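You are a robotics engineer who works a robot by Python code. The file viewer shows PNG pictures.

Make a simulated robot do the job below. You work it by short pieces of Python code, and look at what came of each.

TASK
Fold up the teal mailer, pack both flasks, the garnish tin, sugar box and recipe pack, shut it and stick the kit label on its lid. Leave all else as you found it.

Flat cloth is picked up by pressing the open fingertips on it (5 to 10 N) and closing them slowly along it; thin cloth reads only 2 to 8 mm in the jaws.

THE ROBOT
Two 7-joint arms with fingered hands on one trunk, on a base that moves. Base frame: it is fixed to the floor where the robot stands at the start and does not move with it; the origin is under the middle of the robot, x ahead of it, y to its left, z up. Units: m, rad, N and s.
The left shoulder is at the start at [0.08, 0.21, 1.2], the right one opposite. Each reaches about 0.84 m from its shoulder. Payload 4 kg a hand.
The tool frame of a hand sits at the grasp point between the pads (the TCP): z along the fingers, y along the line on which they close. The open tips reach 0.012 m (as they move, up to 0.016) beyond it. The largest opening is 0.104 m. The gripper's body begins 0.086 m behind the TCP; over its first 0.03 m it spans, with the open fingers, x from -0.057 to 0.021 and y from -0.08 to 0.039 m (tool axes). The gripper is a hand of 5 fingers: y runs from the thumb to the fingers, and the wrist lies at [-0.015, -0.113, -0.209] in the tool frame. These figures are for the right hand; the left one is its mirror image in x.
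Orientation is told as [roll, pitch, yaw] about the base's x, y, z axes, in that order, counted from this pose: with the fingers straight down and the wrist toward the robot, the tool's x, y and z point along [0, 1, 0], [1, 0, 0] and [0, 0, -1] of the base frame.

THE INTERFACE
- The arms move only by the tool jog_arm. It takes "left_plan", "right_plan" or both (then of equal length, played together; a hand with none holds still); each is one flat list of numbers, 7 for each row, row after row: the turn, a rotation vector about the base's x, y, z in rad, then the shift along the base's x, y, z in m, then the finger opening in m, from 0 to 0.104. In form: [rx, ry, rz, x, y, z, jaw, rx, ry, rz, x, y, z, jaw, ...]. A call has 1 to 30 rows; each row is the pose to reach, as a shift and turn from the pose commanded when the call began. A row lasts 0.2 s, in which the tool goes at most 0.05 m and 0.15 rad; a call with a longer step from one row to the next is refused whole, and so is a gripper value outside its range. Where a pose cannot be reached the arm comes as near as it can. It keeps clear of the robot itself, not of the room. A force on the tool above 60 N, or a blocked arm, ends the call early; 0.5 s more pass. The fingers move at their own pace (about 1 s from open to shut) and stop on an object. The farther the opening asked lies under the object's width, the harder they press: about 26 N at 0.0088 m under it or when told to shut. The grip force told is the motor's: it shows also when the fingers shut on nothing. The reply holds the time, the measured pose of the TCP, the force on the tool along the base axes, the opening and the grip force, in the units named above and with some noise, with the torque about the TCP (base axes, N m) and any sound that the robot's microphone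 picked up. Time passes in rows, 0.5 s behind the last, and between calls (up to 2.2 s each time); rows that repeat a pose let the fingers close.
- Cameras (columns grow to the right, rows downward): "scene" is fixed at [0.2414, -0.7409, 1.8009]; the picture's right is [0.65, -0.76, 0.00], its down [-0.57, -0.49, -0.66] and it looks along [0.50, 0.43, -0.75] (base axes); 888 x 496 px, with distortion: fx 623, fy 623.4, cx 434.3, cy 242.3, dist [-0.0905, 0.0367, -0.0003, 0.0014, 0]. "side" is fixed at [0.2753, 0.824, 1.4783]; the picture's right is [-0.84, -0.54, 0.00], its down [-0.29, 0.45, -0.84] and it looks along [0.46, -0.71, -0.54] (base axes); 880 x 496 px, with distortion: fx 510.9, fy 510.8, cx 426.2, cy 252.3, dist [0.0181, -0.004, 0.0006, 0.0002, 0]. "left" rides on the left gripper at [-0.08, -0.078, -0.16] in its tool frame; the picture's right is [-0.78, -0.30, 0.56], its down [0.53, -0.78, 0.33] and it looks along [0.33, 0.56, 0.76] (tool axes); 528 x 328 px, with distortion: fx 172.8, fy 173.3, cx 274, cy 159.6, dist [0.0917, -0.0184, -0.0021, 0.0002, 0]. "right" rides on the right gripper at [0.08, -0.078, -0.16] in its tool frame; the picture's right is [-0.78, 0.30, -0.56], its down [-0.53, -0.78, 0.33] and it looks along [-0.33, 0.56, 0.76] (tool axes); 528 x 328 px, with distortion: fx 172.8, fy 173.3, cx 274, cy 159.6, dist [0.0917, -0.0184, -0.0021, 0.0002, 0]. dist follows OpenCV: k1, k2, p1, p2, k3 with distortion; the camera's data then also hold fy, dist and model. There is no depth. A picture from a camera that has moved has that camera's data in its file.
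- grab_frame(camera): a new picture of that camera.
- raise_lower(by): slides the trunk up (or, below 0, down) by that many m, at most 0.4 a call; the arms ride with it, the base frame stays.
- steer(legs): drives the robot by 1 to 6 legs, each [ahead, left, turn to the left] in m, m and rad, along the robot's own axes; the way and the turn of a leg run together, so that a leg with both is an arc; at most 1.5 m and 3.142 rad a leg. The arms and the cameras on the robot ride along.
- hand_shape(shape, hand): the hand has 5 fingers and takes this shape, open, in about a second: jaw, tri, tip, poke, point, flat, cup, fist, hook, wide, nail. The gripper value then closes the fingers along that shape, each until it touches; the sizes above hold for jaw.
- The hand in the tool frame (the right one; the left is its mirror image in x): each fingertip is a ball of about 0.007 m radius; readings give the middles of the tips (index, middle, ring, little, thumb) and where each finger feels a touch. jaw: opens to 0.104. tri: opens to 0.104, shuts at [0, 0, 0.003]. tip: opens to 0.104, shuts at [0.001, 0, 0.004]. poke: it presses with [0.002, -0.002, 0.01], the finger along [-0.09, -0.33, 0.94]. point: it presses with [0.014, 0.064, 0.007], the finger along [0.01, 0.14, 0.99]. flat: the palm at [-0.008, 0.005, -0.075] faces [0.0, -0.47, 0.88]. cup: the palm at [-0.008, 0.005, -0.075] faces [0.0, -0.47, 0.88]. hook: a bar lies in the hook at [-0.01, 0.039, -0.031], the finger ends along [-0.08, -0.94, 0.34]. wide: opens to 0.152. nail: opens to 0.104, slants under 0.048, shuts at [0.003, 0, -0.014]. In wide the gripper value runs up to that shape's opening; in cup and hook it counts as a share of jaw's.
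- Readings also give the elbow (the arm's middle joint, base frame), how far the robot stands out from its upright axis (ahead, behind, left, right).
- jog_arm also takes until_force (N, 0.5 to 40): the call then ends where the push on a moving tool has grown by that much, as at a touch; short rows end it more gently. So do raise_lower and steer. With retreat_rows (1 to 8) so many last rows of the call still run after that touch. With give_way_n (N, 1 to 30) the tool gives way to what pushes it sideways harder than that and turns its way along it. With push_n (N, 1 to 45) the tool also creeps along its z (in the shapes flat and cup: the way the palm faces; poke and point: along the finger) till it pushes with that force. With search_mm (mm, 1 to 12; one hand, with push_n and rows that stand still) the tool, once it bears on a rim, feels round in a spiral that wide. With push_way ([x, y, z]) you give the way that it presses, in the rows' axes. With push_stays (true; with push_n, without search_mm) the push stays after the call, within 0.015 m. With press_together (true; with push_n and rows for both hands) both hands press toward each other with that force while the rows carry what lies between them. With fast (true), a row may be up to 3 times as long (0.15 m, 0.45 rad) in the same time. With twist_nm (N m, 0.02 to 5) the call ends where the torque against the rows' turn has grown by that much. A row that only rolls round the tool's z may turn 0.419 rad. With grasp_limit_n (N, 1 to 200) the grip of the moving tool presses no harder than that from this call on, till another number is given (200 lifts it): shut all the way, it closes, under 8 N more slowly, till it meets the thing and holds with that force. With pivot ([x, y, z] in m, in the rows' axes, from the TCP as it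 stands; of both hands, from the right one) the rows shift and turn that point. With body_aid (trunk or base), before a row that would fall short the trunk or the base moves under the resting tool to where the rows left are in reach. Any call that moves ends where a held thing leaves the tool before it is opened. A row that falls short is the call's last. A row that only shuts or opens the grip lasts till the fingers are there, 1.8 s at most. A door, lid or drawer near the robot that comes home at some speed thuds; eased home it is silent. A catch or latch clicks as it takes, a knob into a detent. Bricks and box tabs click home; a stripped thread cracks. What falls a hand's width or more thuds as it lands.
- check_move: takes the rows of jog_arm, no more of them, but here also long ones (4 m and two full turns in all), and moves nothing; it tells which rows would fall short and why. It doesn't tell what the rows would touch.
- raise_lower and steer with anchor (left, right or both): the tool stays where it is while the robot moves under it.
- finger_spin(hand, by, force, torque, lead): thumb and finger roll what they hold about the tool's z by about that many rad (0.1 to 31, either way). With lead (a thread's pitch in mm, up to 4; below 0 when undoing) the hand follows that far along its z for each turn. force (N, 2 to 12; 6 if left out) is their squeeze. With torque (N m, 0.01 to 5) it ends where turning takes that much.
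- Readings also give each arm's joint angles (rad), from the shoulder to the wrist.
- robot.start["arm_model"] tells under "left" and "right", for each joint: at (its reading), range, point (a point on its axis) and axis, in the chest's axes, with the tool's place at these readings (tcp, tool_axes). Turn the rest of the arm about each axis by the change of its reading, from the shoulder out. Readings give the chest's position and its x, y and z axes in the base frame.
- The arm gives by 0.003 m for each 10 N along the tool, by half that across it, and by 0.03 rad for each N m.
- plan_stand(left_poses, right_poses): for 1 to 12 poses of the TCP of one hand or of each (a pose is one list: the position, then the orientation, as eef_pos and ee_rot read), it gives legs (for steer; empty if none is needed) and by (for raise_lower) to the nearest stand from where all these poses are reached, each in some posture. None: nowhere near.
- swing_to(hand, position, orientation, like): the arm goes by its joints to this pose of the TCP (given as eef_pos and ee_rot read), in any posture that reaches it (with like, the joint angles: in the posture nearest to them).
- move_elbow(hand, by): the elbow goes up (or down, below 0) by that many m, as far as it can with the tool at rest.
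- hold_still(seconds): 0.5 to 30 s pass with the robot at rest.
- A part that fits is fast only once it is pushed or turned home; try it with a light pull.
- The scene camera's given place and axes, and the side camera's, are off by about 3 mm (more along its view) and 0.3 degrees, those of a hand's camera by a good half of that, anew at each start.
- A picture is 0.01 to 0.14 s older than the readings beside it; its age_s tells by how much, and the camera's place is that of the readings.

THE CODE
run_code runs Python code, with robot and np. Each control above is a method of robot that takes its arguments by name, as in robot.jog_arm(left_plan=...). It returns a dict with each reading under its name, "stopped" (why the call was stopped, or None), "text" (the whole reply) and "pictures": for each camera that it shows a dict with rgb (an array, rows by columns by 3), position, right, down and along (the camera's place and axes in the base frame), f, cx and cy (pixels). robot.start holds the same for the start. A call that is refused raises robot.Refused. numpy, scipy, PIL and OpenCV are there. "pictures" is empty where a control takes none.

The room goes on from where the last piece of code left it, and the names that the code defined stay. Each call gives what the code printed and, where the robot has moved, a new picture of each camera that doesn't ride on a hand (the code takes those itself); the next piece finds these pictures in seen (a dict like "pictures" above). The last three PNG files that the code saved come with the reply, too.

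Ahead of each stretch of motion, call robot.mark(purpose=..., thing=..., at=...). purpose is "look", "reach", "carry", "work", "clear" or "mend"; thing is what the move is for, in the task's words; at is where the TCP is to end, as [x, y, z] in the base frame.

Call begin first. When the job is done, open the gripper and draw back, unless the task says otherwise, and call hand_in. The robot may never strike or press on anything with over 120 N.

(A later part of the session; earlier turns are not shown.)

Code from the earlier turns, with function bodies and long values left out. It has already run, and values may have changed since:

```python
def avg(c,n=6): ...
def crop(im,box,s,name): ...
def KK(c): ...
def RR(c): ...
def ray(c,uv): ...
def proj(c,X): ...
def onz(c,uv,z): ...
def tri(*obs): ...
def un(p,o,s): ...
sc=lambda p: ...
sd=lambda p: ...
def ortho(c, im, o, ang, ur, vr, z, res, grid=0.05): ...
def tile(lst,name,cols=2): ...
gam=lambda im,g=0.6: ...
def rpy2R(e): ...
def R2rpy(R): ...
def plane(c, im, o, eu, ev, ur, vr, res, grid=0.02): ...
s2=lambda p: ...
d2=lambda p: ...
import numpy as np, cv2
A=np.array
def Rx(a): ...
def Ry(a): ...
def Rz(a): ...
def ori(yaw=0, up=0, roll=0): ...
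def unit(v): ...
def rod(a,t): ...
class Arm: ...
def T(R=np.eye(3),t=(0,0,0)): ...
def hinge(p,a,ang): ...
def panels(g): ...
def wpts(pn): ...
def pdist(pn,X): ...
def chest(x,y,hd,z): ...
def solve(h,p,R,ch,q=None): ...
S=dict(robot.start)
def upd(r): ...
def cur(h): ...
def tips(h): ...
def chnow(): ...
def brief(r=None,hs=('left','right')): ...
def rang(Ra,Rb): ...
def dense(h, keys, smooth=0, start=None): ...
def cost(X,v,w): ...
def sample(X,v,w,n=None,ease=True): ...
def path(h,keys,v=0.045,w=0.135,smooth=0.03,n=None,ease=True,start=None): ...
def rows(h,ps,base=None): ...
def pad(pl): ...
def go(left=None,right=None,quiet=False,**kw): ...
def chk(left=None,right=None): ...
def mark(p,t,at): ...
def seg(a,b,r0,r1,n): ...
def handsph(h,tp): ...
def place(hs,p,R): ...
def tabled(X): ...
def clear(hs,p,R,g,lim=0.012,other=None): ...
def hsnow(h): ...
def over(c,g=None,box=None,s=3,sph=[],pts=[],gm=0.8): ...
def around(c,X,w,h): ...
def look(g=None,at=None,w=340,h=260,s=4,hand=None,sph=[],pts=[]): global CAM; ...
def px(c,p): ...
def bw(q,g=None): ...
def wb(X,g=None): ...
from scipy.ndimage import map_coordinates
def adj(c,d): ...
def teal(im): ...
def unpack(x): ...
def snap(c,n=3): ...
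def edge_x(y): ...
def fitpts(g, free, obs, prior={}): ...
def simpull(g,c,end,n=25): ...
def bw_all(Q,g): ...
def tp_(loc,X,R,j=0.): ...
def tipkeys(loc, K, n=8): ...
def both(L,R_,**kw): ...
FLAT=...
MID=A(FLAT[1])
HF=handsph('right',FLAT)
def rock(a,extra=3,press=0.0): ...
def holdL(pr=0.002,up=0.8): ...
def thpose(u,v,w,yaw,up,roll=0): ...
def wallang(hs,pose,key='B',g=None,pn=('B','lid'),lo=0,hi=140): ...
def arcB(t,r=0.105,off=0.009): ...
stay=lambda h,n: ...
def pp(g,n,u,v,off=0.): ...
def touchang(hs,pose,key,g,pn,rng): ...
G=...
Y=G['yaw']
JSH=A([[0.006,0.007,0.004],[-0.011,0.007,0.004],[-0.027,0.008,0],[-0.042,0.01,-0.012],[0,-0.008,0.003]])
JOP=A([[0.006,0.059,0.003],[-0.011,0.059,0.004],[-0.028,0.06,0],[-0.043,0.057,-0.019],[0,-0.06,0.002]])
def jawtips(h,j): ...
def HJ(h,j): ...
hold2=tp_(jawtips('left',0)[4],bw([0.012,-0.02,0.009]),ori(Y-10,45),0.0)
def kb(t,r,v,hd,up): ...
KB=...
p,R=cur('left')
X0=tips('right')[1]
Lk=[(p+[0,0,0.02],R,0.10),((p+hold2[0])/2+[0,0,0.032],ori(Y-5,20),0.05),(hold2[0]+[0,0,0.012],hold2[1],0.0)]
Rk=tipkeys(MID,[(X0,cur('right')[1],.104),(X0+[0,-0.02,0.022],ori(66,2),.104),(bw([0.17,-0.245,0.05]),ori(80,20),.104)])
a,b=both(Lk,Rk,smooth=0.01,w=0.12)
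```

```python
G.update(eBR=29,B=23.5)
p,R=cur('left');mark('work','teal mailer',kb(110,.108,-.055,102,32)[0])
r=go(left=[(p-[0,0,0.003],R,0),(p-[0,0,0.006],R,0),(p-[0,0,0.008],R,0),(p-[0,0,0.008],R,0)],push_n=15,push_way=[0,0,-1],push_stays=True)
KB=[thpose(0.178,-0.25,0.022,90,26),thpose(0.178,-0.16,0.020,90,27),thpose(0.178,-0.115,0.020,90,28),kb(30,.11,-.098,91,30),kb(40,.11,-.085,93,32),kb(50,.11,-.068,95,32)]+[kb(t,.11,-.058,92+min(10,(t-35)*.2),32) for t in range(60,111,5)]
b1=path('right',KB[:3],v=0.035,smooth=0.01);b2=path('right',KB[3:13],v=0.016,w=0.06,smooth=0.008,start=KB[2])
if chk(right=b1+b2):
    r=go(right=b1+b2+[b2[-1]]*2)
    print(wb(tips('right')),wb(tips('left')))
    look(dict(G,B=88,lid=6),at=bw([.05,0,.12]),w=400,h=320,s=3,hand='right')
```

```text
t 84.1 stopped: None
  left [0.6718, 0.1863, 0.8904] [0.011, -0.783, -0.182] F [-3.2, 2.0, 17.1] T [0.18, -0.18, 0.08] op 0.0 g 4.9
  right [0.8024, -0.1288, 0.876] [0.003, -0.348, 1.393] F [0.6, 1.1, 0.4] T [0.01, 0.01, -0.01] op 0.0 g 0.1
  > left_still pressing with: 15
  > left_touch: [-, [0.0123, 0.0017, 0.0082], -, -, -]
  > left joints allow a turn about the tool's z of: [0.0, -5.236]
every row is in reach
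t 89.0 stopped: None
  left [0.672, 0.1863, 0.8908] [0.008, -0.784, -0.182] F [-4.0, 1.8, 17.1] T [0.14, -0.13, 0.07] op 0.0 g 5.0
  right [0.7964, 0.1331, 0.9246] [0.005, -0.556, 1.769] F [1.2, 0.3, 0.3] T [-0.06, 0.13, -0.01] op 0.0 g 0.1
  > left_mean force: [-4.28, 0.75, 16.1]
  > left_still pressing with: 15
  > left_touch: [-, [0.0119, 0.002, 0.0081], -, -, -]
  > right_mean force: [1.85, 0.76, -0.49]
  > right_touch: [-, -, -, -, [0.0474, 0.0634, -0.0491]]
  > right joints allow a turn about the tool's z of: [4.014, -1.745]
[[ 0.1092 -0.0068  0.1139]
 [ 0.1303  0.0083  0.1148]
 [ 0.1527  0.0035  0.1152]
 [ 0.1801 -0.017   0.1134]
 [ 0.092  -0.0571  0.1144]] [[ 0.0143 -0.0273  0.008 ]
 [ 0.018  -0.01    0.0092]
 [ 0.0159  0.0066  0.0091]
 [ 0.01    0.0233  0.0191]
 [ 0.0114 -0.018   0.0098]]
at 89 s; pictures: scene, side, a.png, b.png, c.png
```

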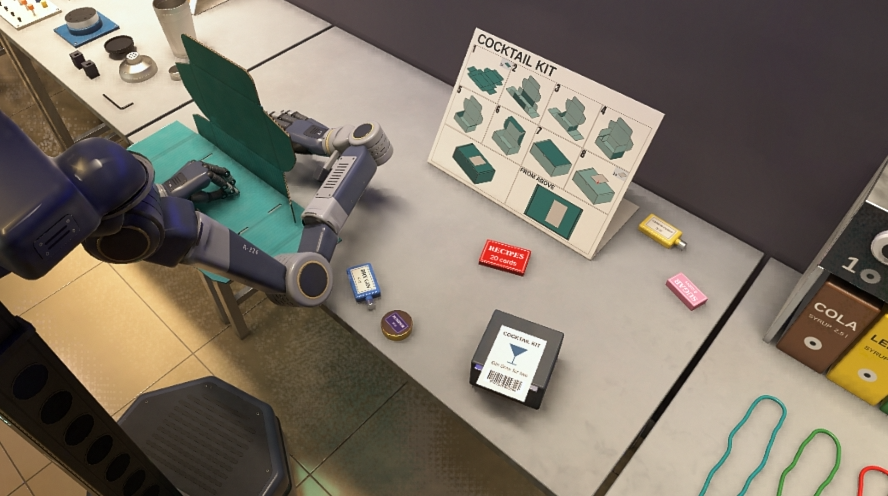

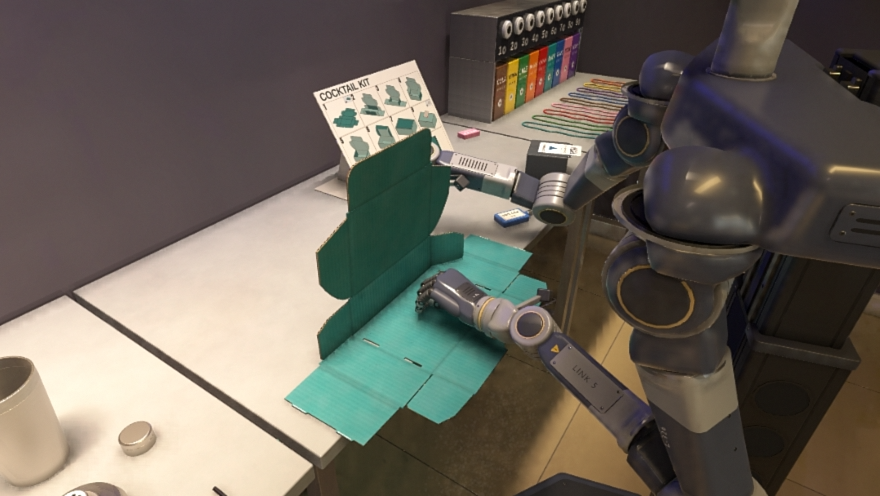

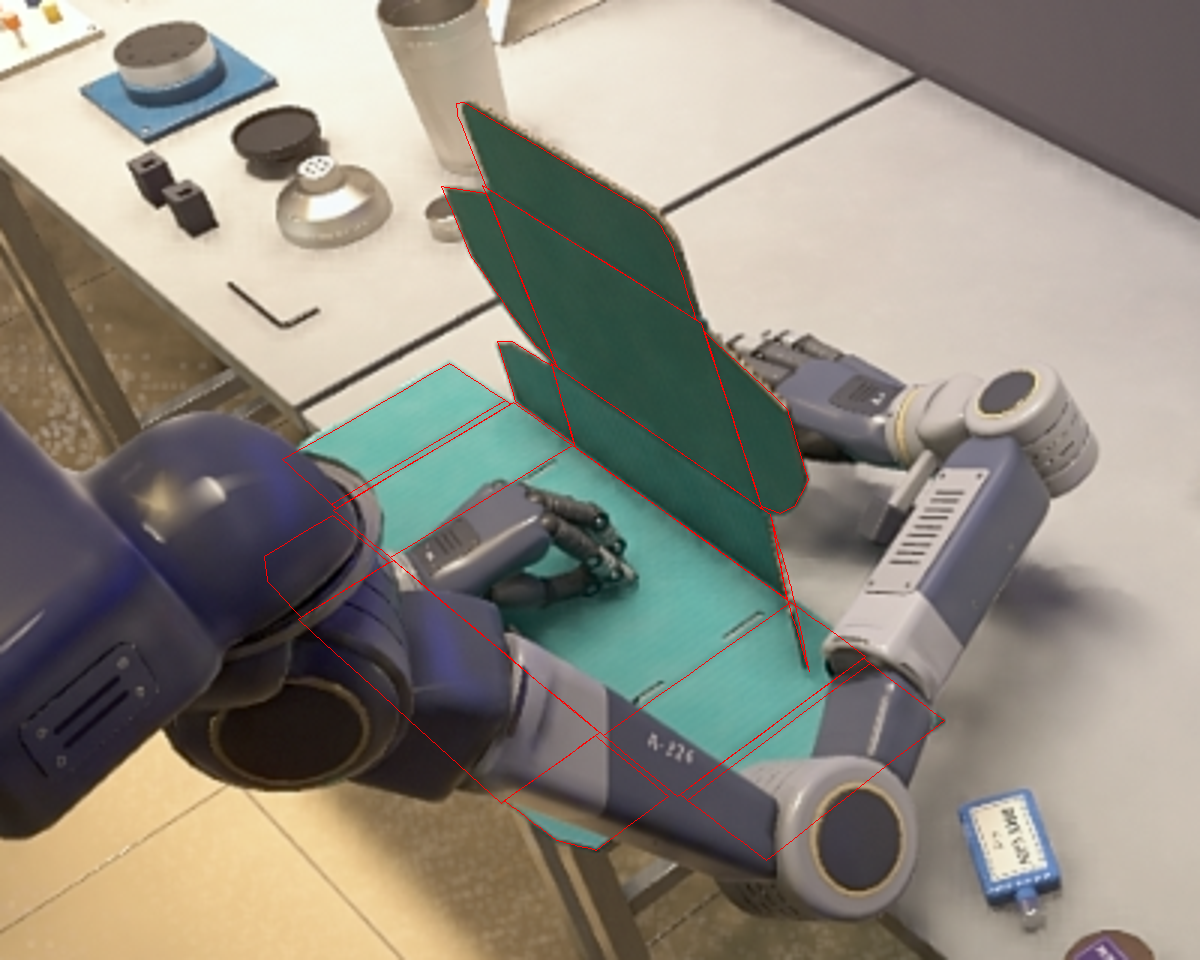

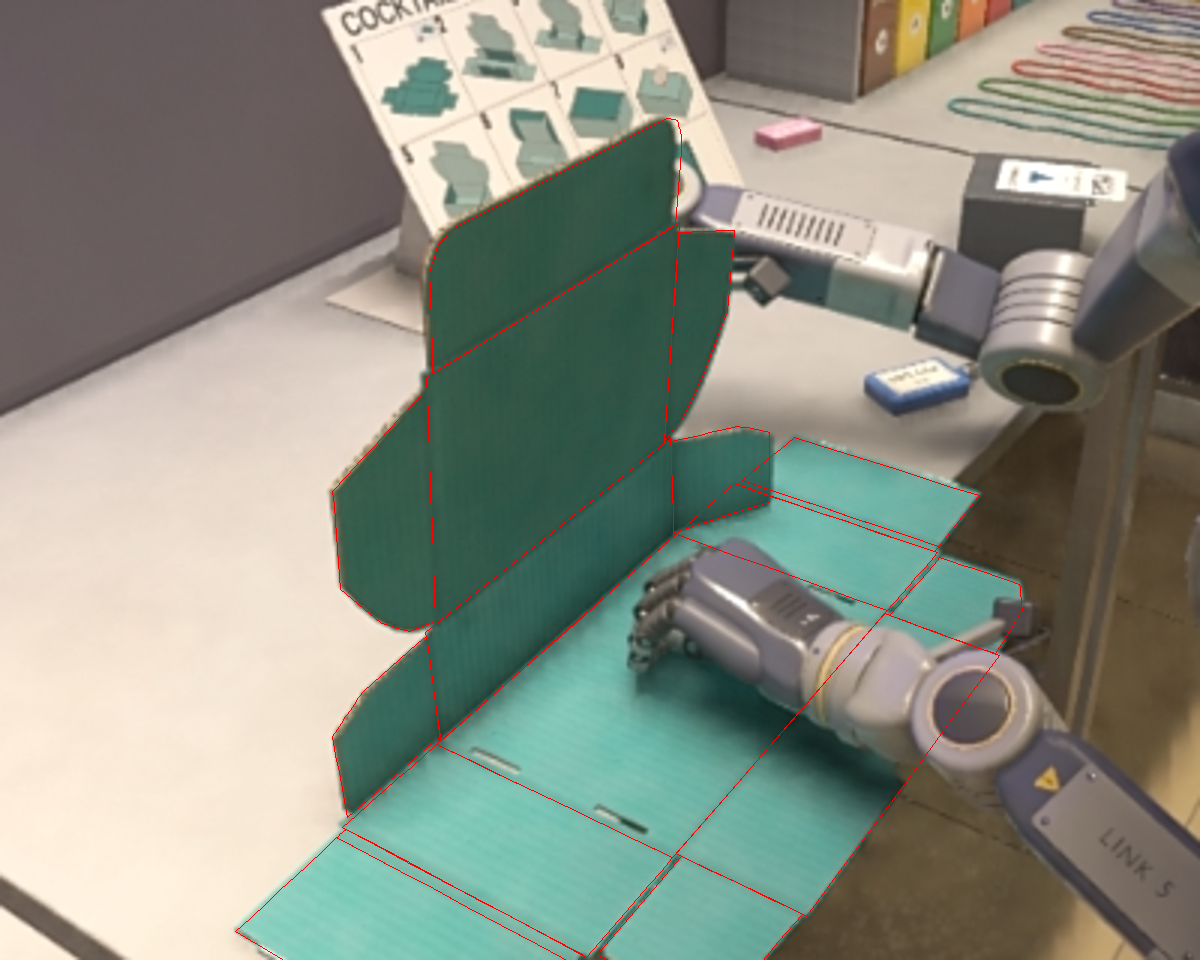

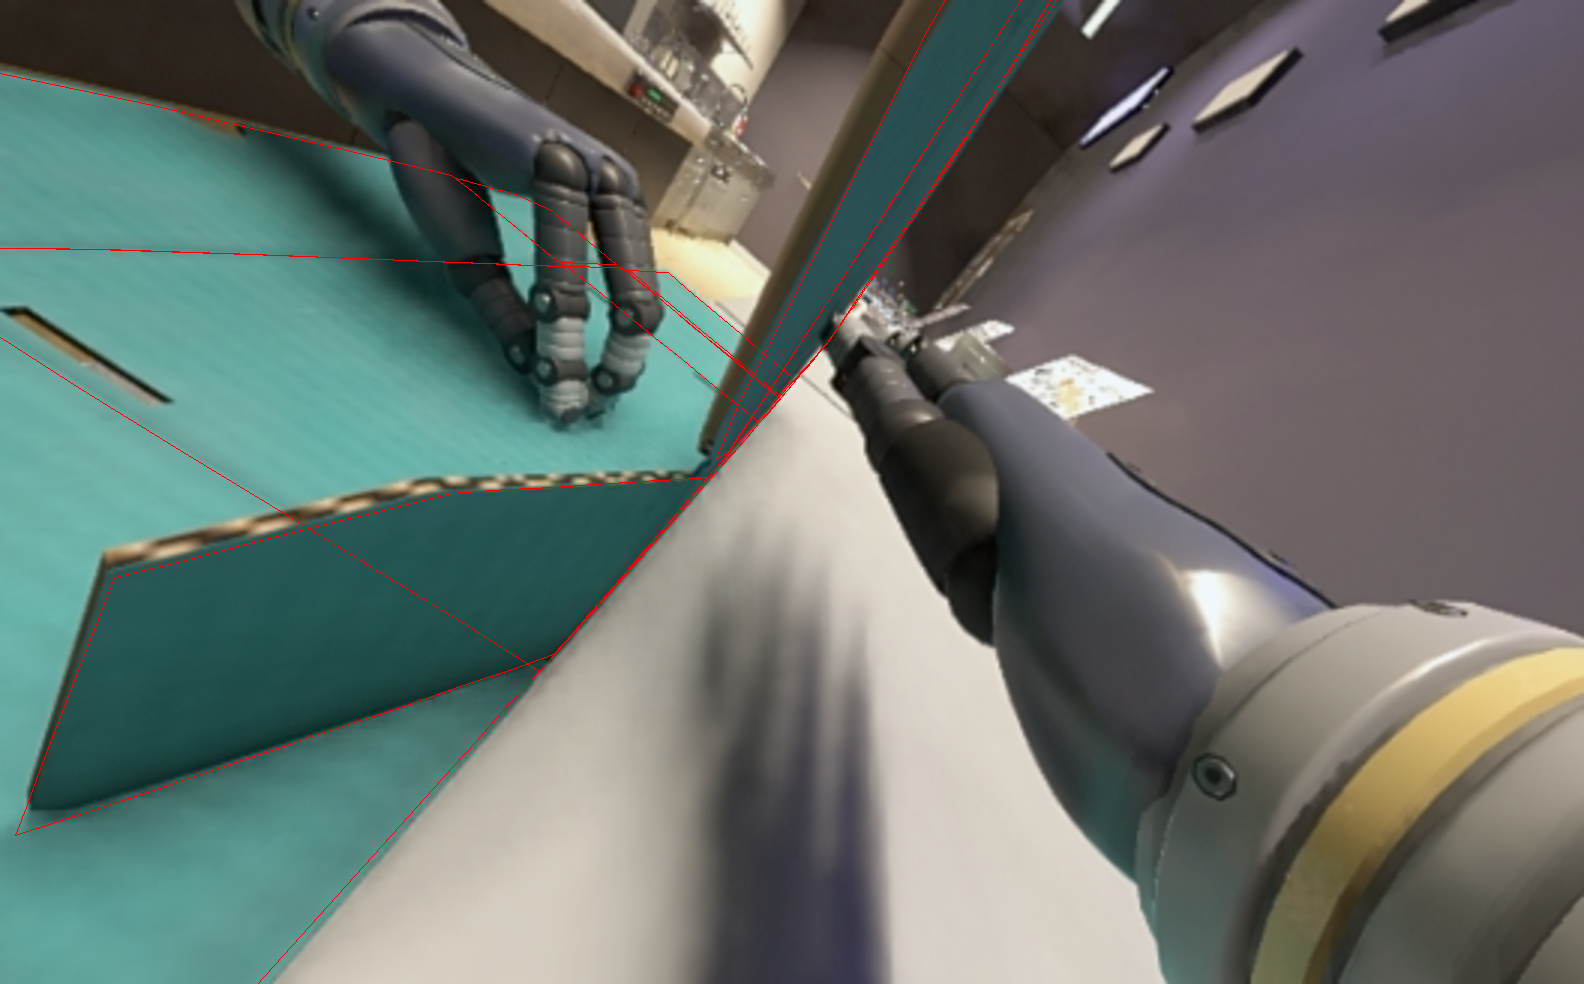

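```python
KB2=[kb(t,.11,-.058,102,32) for t in (95,100,105,109,113)]
b=path('right',KB2,v=0.009,smooth=0)
r=go(right=b+[b[-1]]*2)
print(wb(tips('right')),wb(tips('left')))
look(dict(G,B=110,lid=8),at=bw([.05,0,.12]),w=400,h=320,s=3,hand='right')
```

```text
t 91.3 stopped: None
  left [0.6732, 0.1855, 0.8943] [0.003, -0.783, -0.182] F [-3.0, 0.4, 16.4] T [0.02, -0.1, 0.07] op 0.0 g 5.1
  right [0.7529, 0.1325, 0.9188] [0.03, -0.57, 1.752] F [8.7, 1.7, 7.8] T [-0.01, 0.96, -0.2] op 0.0 g 0.0
  > left_mean force: [-4.15, 1.08, 17.38]
  > left_still pressing with: 15
  > right_mean force: [8.84, 1.05, 7.58]
  > right_touch: [-, -, -, -, [0.0421, 0.0553, -0.0426]]
  > right joints allow a turn about the tool's z of: [3.84, -1.92]
[[ 0.0677 -0.0082  0.1093]
 [ 0.0888  0.0067  0.1099]
 [ 0.1111  0.0018  0.1097]
 [ 0.1384 -0.0187  0.107 ]
 [ 0.0536 -0.0579  0.1105]] [[ 0.0154 -0.0281  0.0115]
 [ 0.0192 -0.0108  0.0127]
 [ 0.0171  0.0058  0.0125]
 [ 0.0113  0.0226  0.0224]
 [ 0.0129 -0.0178  0.0143]]
at 92 s; pictures: scene, side, a.png, b.png, c.png
```

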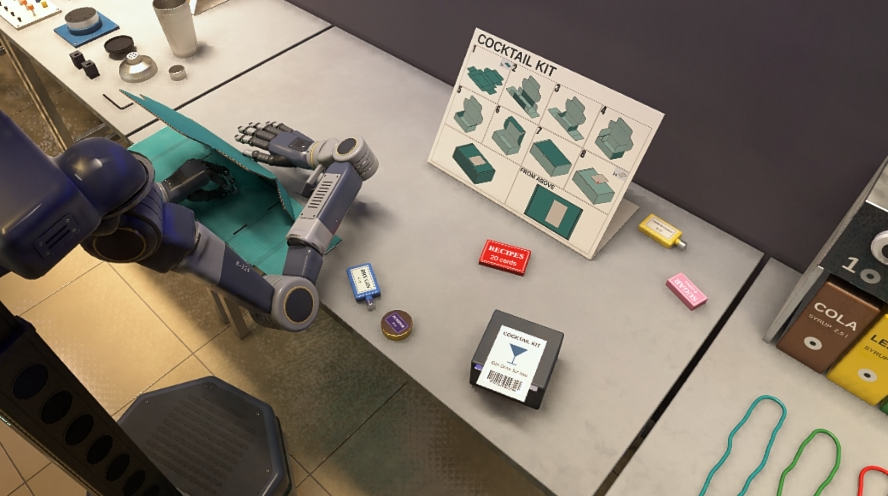

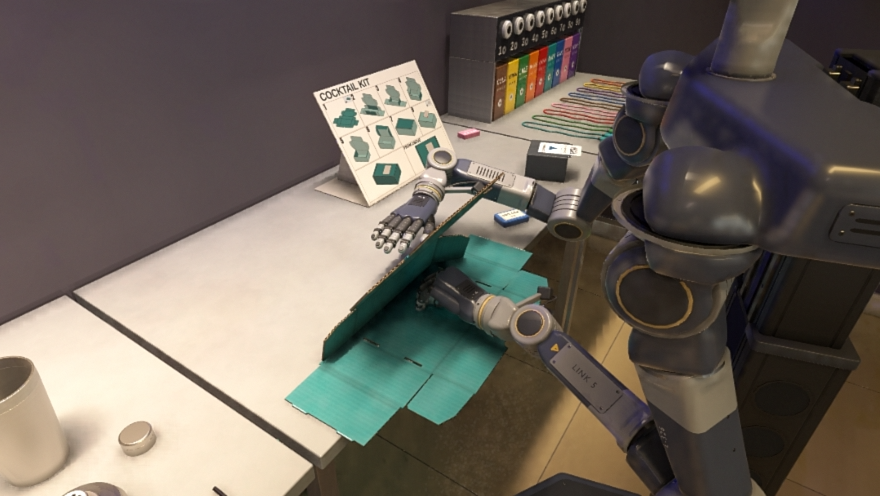

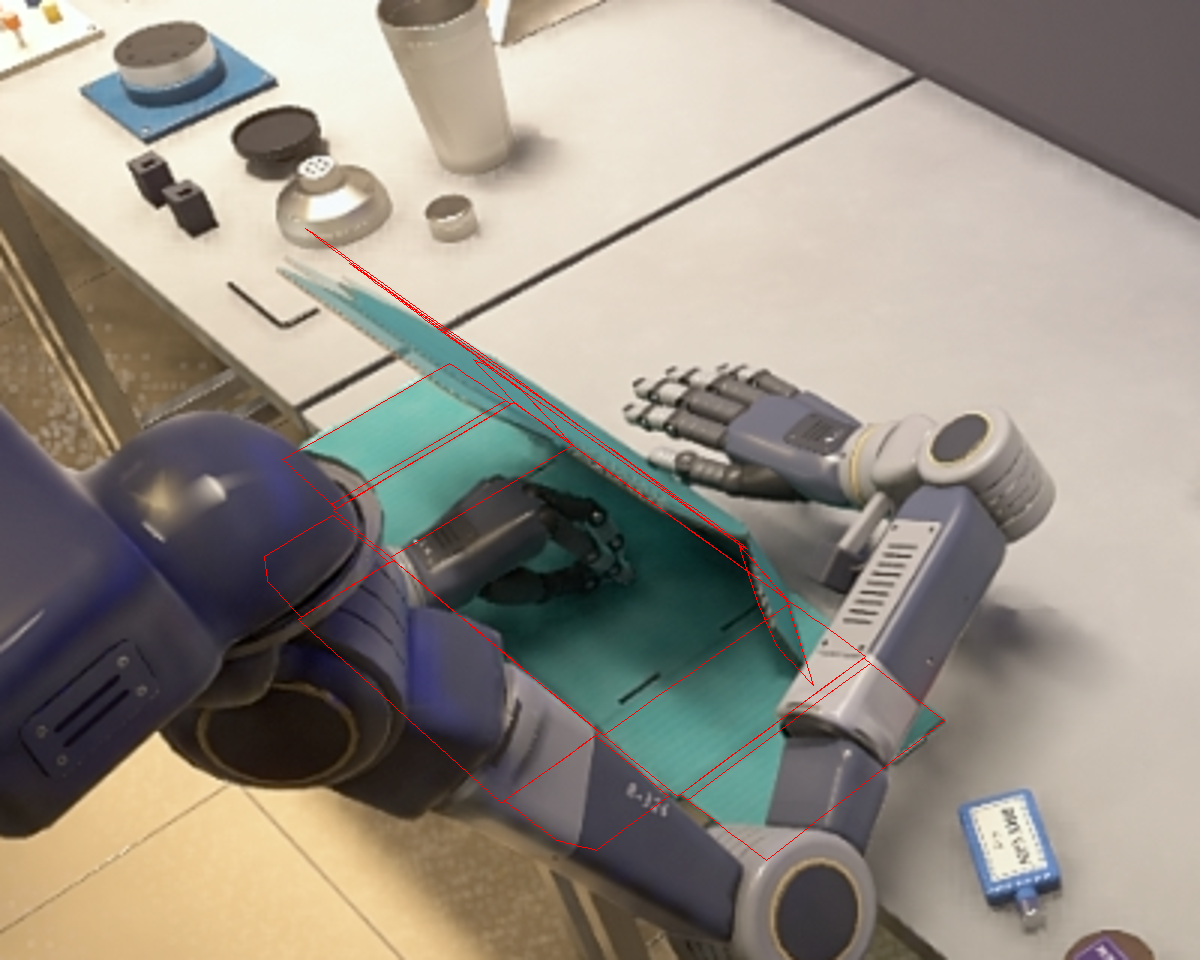

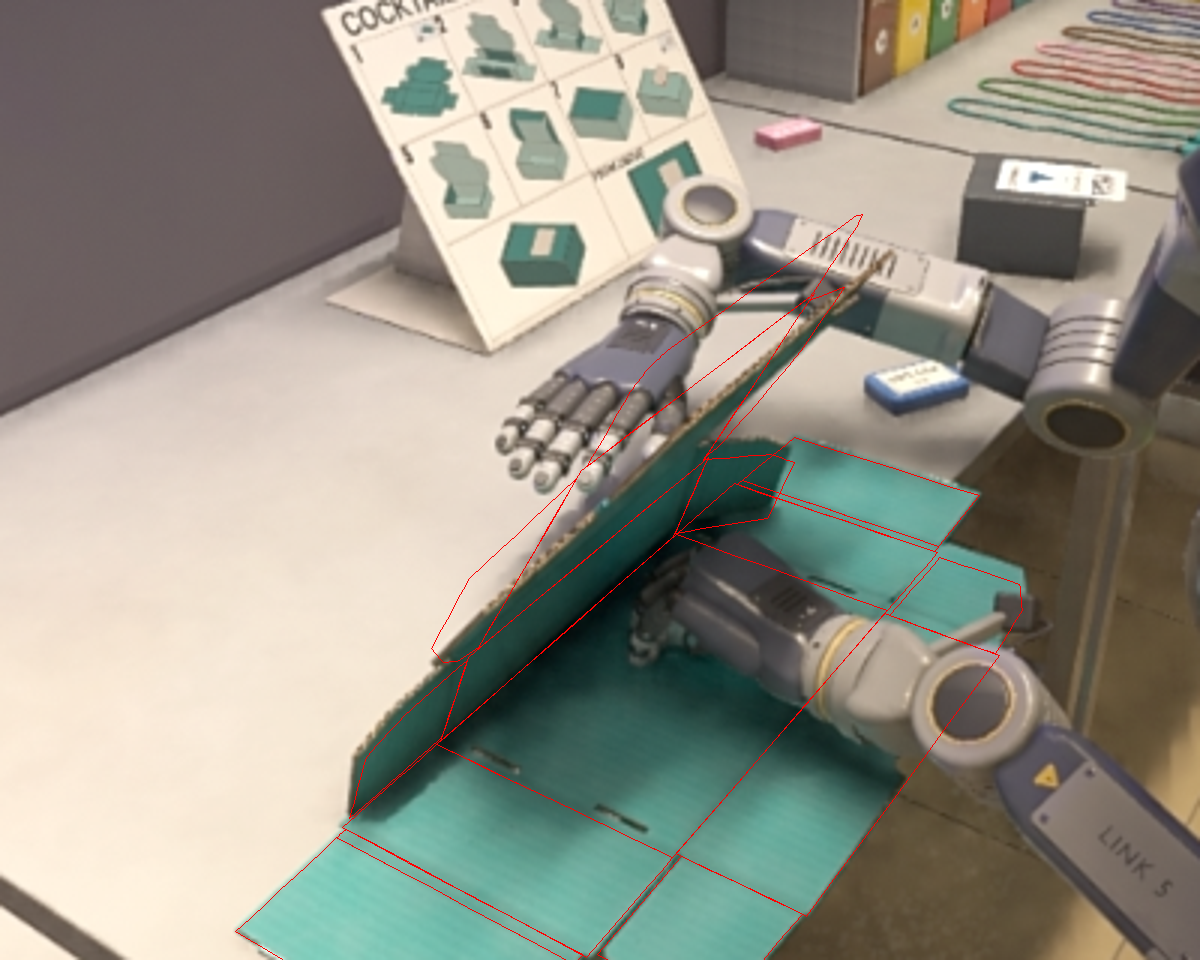

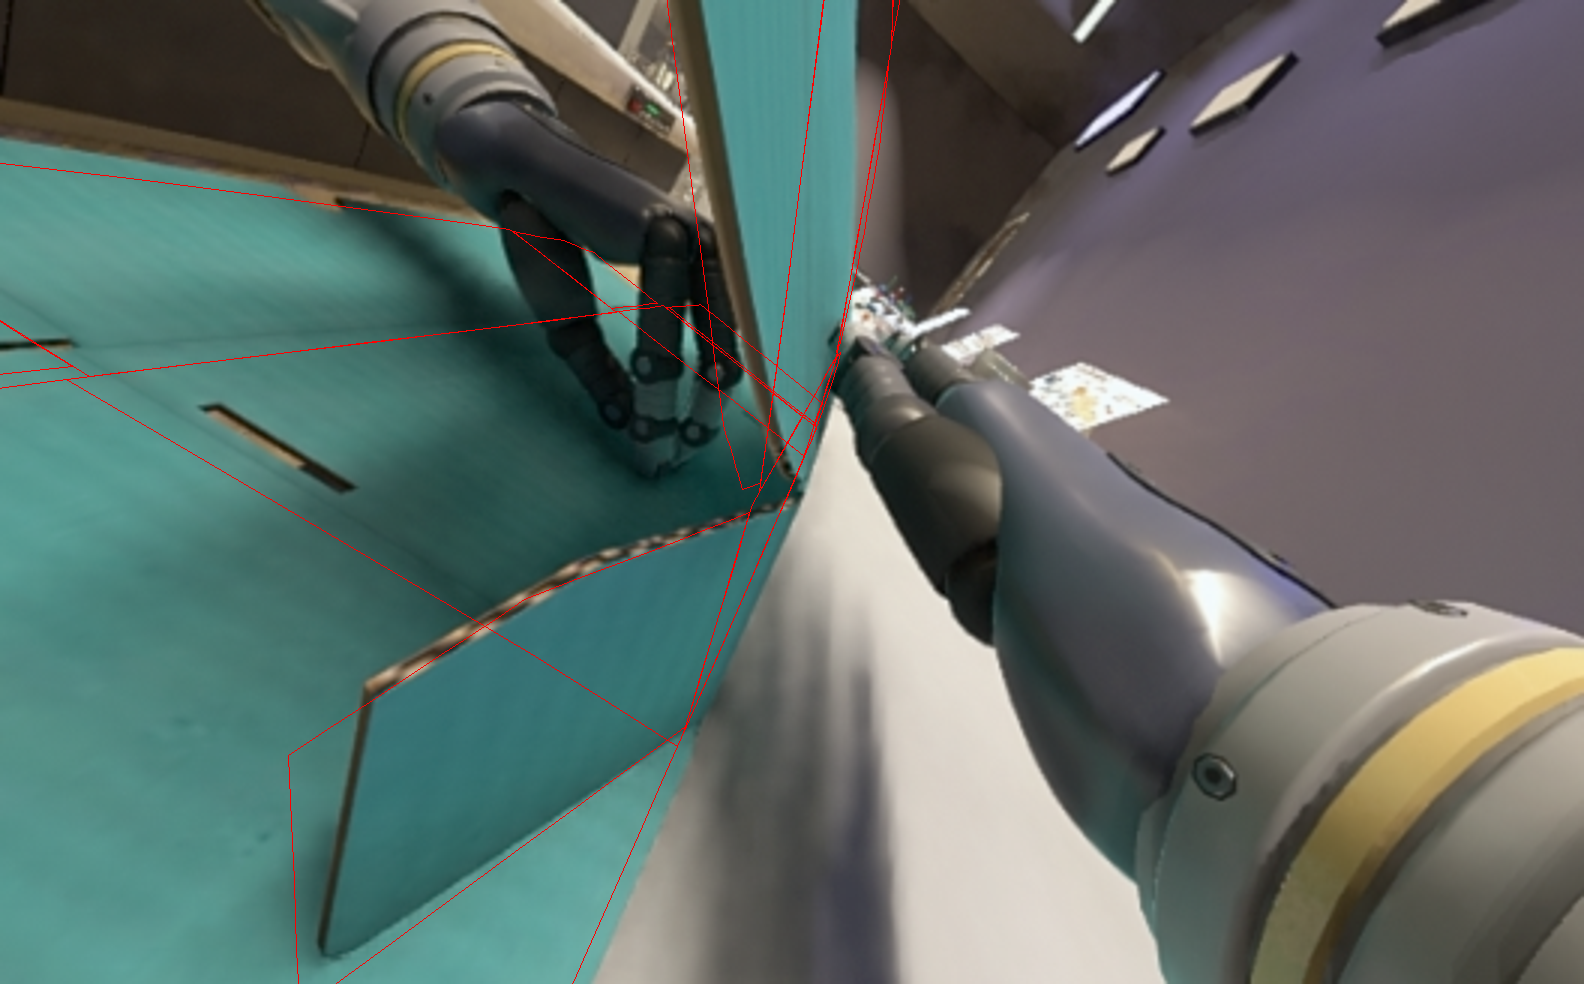

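```python
g0=fitpts(dict(G,B=102,lid=25,roll=2,eBR=25),['roll','B','lid','eBR'],[('eBL',(.141,.2015),'side',(354,760)),('wL',(.287,.186),'side',(540,568)),('wL',(.287,.186),'scene',(286,259)),('eBR',(.141,-.2015),'right',(368,688)),('bot',(-.044,-.121),'scene',(639,688)),('bot',(-.044,-.121),'right',(277,448)),('B',(.159,-.1245),'right',(797,502)),('tuck',(.387,-.10),'side',(893,254))])
KB3=[kb(t,.11,-.058,102,32) for t in (105,95,85,75)]+[thpose(0.125,-0.09,0.103,100,32)]
b=path('right',KB3,v=0.02,smooth=0)
mark('clear','teal mailer',b[-1][0])
r=go(right=b)
look(dict(G,B=83,lid=5),at=bw([.05,0,.12]),w=400,h=320,s=3,hand='right')
```

```text
{'roll': 1.3411, 'B': 104.0004, 'lid': 23.8262, 'eBR': 31.0569} res [ 1.9 23.7 18.6  0.4  1.4  1.3  2.8  0.7]
t 93.5 stopped: None
  left [0.6735, 0.1855, 0.8905] [0.005, -0.782, -0.184] F [-4.7, 0.7, 15.8] T [0.15, -0.12, 0.05] op 0.0 g 5.3
  right [0.826, 0.0993, 0.9128] [-0.03, -0.547, 1.76] F [1.1, 0.1, -0.7] T [-0.04, 0.05, 0.01] op 0.0 g 0.1
  > left_still pressing with: 15
  > left_touch: [-, [0.0116, 0.002, 0.0076], -, -, -]
  > right_touch: [-, -, -, -, [0.045, 0.0659, -0.0491]]
  > right joints allow a turn about the tool's z of: [4.189, -1.571]
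at 94 s; pictures: scene, side, a.png, b.png, c.png
```

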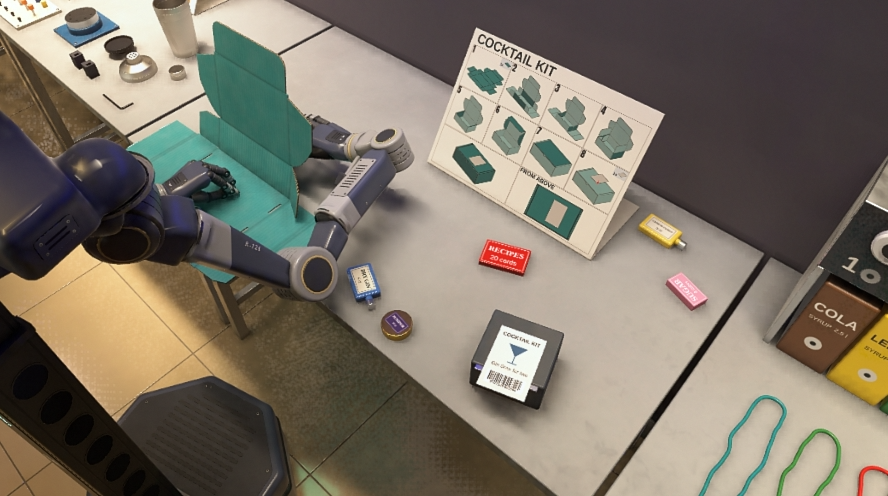

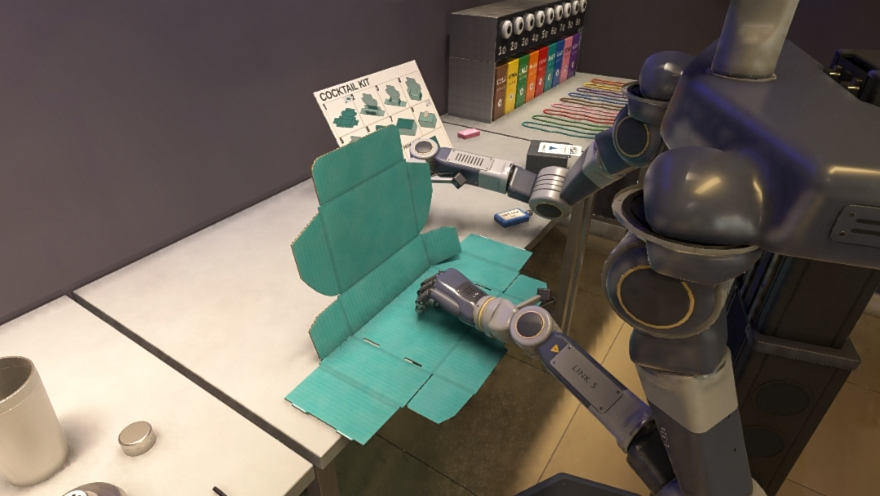

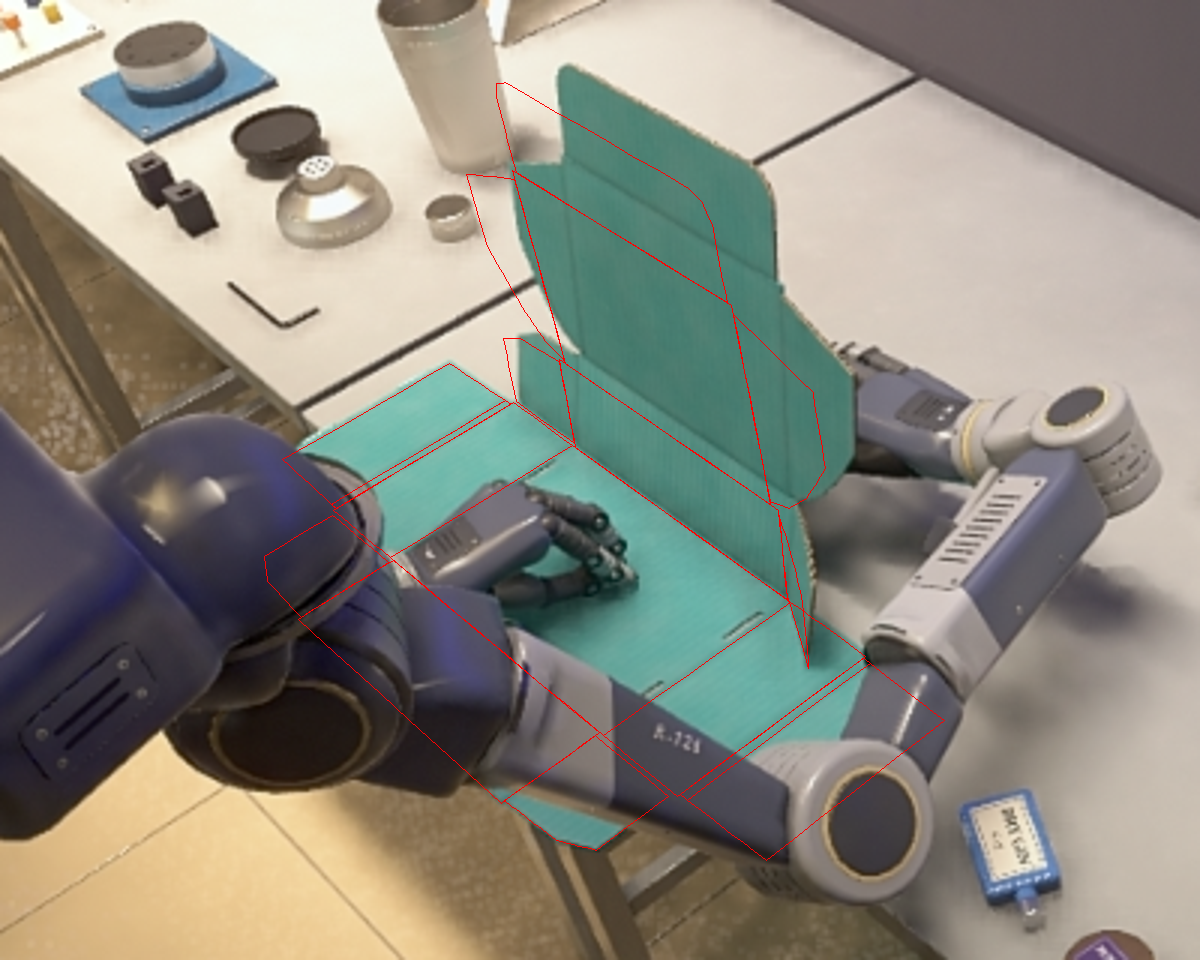

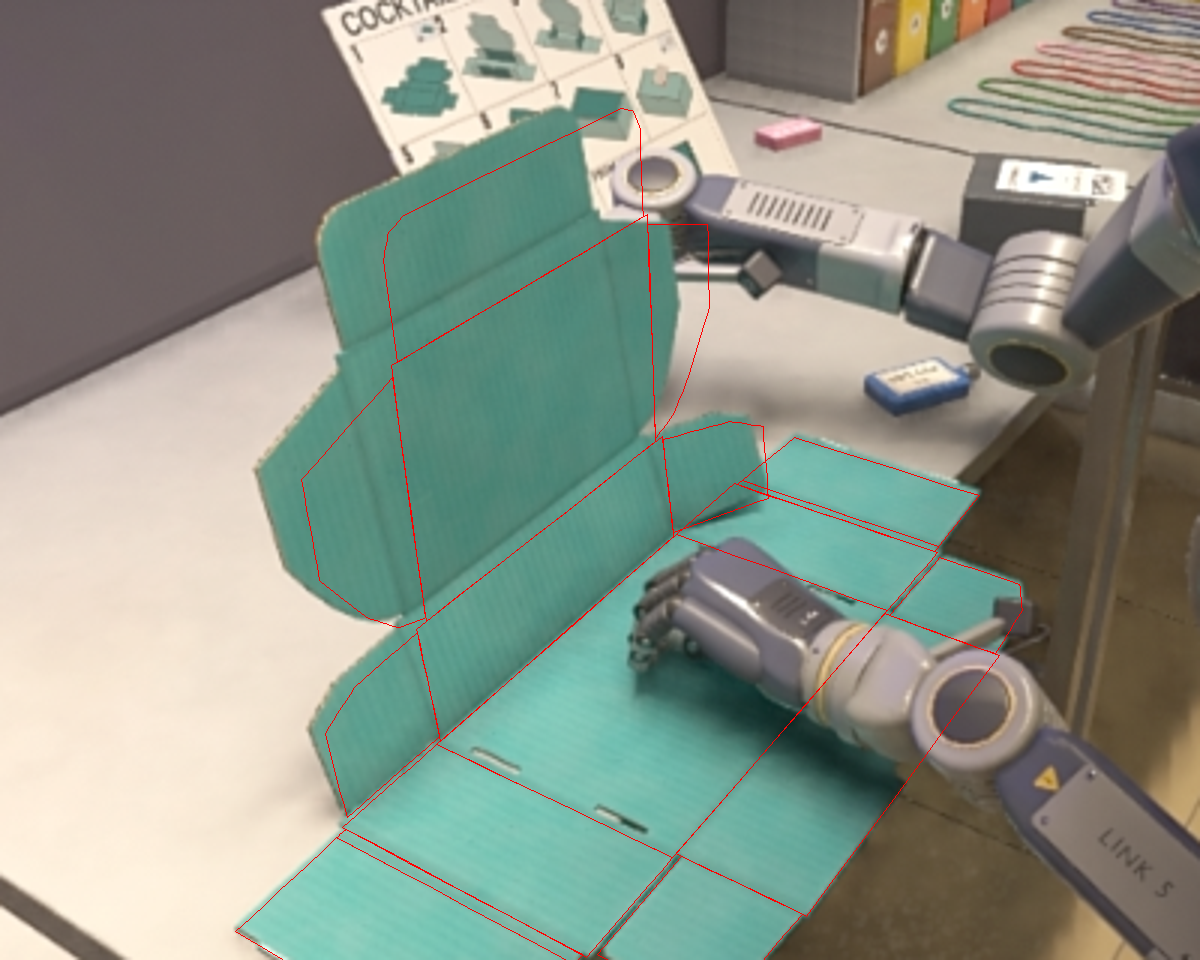

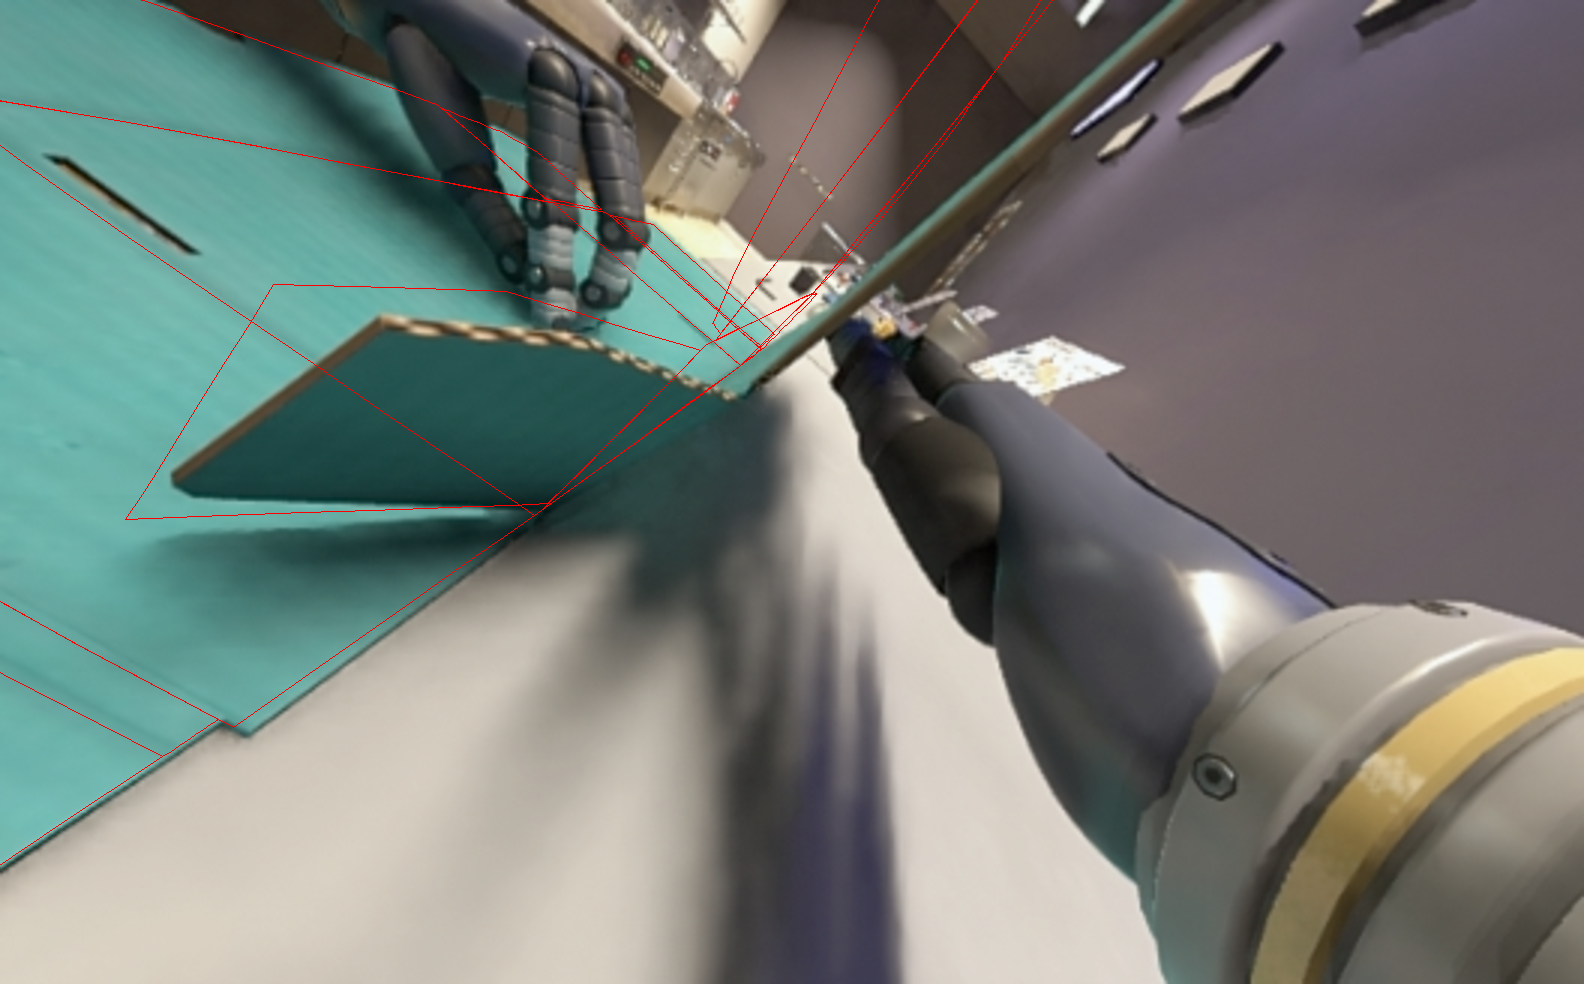

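```python
G=fitpts(dict(G,B=70,lid=3),['B','lid','eBR'],[('eBL',(.141,.2015),'side',(308,731)),('wL',(.287,.186),'side',(256,469)),('wL',(.287,.186),'scene',(512,165)),('eBR',(.141,-.2015),'right',(381,320)),('B',(.159,-.1245),'right',(733,398)),('wR',(.287,-.186),'scene',(852,373)),('eBL',(.141,.2015),'scene',(520,336))])
def wingpt(c,g,n='wL',s=1):
    # sub-pixel place of the wing's outer edge, as offset (px) from the model
    a,b=pp(g,n,.24,s*.186),pp(g,n,.28,s*.186);q=proj(c,np.linspace(a,b,12));t=unit(q[-1]-q[0]);nn=A([t[1],-t[0]]);ss=np.arange(-6,6,.1)
    pr=np.mean([map_coordinates(teal(c['rgb']),[x[1]+ss*nn[1],x[0]+ss*nn[0]],order=1) for x in q],0);return ss[np.argmin(abs(pr-(pr[0]+pr[-1])/2))]
print(wingpt(snap('side'),G))
for k in range(2):
    r=upd(robot.hold_still(seconds=3));print(S['time_s'],S['right_mean force'],S['right_wrist_torque'],wingpt(snap('side'),G))
print(proj(CAM['side'],pp(G,'wL',.287,.186))-proj(CAM['side'],pp(dict(G,B=G['B']+.46,lid=G['lid']-1.46),'wL',.287,.186)))
```

```text
{'B': 71.1258, 'lid': 9.68, 'eBR': 30.2352} res [0.9 0.3 2.5 0.3 4.6 0.6 1.3]
-1.1000000000000174
96.6 [0.85, -0.26, -0.16] [0.03, 0.04, -0.01] 1.9999999999999716
99.6 [0.79, -0.14, -0.26] [-0.01, 0.09, -0.05] 1.299999999999974
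[[0.7713 0.2125]]
at 100 s; pictures: scene, side
```

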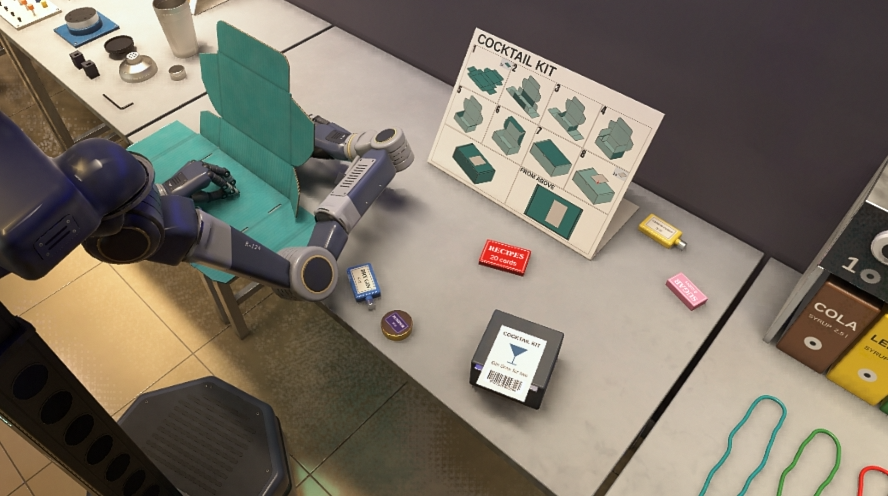

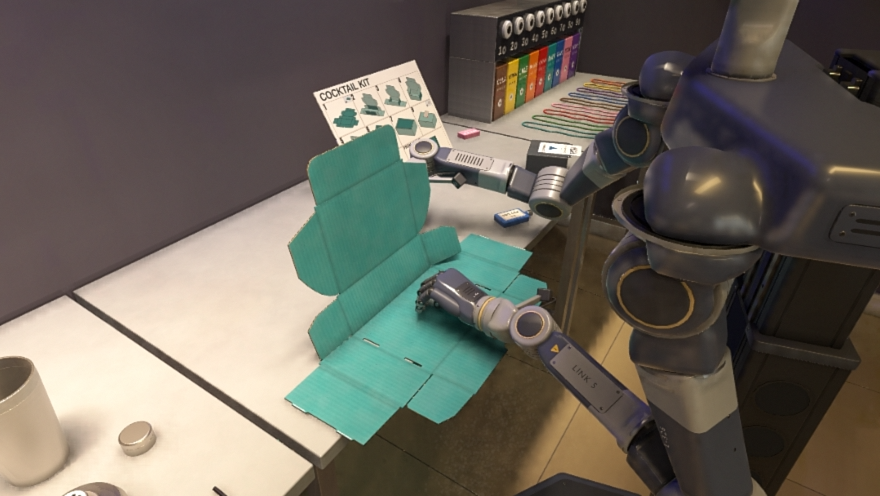

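```python
Y=G['yaw'];ue=wb([edge_x(0.19),0.19,0])[0];print(ue)
LT=A(S['left_fingertips']);MIDL=A([0.0117,0.002,0.003])
def holdc(u,v,w,tilt=0,hd=-10,up=45):
    M=panels(dict(G,tilt=tilt,piv=ue))['bot'][0];return tp_(MIDL,M[:3,:3]@A([u,v,0.0085+w])+M[:3,3],ori(Y+hd,up),0.0)
RING=A(FLAT[2])
Rk=[kb(62,.112,-.095,98,32),kb(52,.112,-.12,96,30),thpose(0.162,-0.20,0.072,94,28),thpose(0.15,-0.275,0.078,90,24)]
b1=path('right',Rk,v=0.025,smooth=0.01)
Rk2=[tp_(RING,bw([0.05,-0.235,0.085]),ori(Y+86,15),.104),tp_(RING,bw([0.025,-0.20,0.085]),ori(Y+85,15),.104)]
b2=path('right',Rk2,v=0.03,smooth=0.015,start=Rk[-1])
a2=path('left',[holdc(0.018,-0.01,0.012),holdc(-0.066,-0.01,0.012),holdc(-0.066,-0.01,0.002)],v=0.03,smooth=0.008)
a3=path('left',[holdc(-0.066,-0.01,-0.001,t) for t in (2,4,6,8,10,12)],v=0.003,smooth=0,start=a2[-1])
for k in b1+b2: print(clear(HF,*k[:2],dict(G,B=50,lid=5)),end=' ; ')
print(clear(HF,*b2[-1][:2],dict(G,B=50,lid=5,tilt=12,piv=ue),other=place(hsnow('left'),*a3[-1][:2])),len(b1),len(b2),len(a2),len(a3))
if chk(right=b1+b2) and chk(left=a2+a3):
    mark('mend','teal mailer',b2[-1][0])
    go(right=b1,quiet=True)
    b2=path('right',Rk2,v=0.03,smooth=0.015)
    r=go(left=a2+a3,right=b2)
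    look(dict(G,B=50,lid=5,tilt=10,piv=ue),at=bw([.05,0,.1]),w=400,h=320,s=3,hand='right')
```

```text
-0.044245580913856455
lid-idxP:-10 wR-palm:-11 ; lid-thT:-7 wR-thD:-7 ; lid-thT:5 wR-thT:-0 ; wR-thT:3 ; wR-thT:11 ;  ;  ;  ;  ;  ;  ;  ;  ;  ;  ;  ;  ;  ;  ;  10 9 5 4
every row is in reach
every row is in reach
t 104.4 stopped: None
  left [0.5885, 0.1848, 0.8783] [-0.01, -0.772, -0.18] F [-1.7, -0.8, 3.1] T [0.03, -0.06, 0.0] op 0.0 g 10.8
  right [0.6452, -0.0776, 0.9174] [-0.004, -0.26, 1.471] F [-0.1, 0.0, -1.0] T [0.01, 0.01, 0.02] op 0.0 g 0.1
  > left joints allow a turn about the tool's z of: [2.793, -1.396]
  > right joints allow a turn about the tool's z of: [2.443, -2.443]
at 104 s; pictures: scene, side, a.png, b.png, c.png
```

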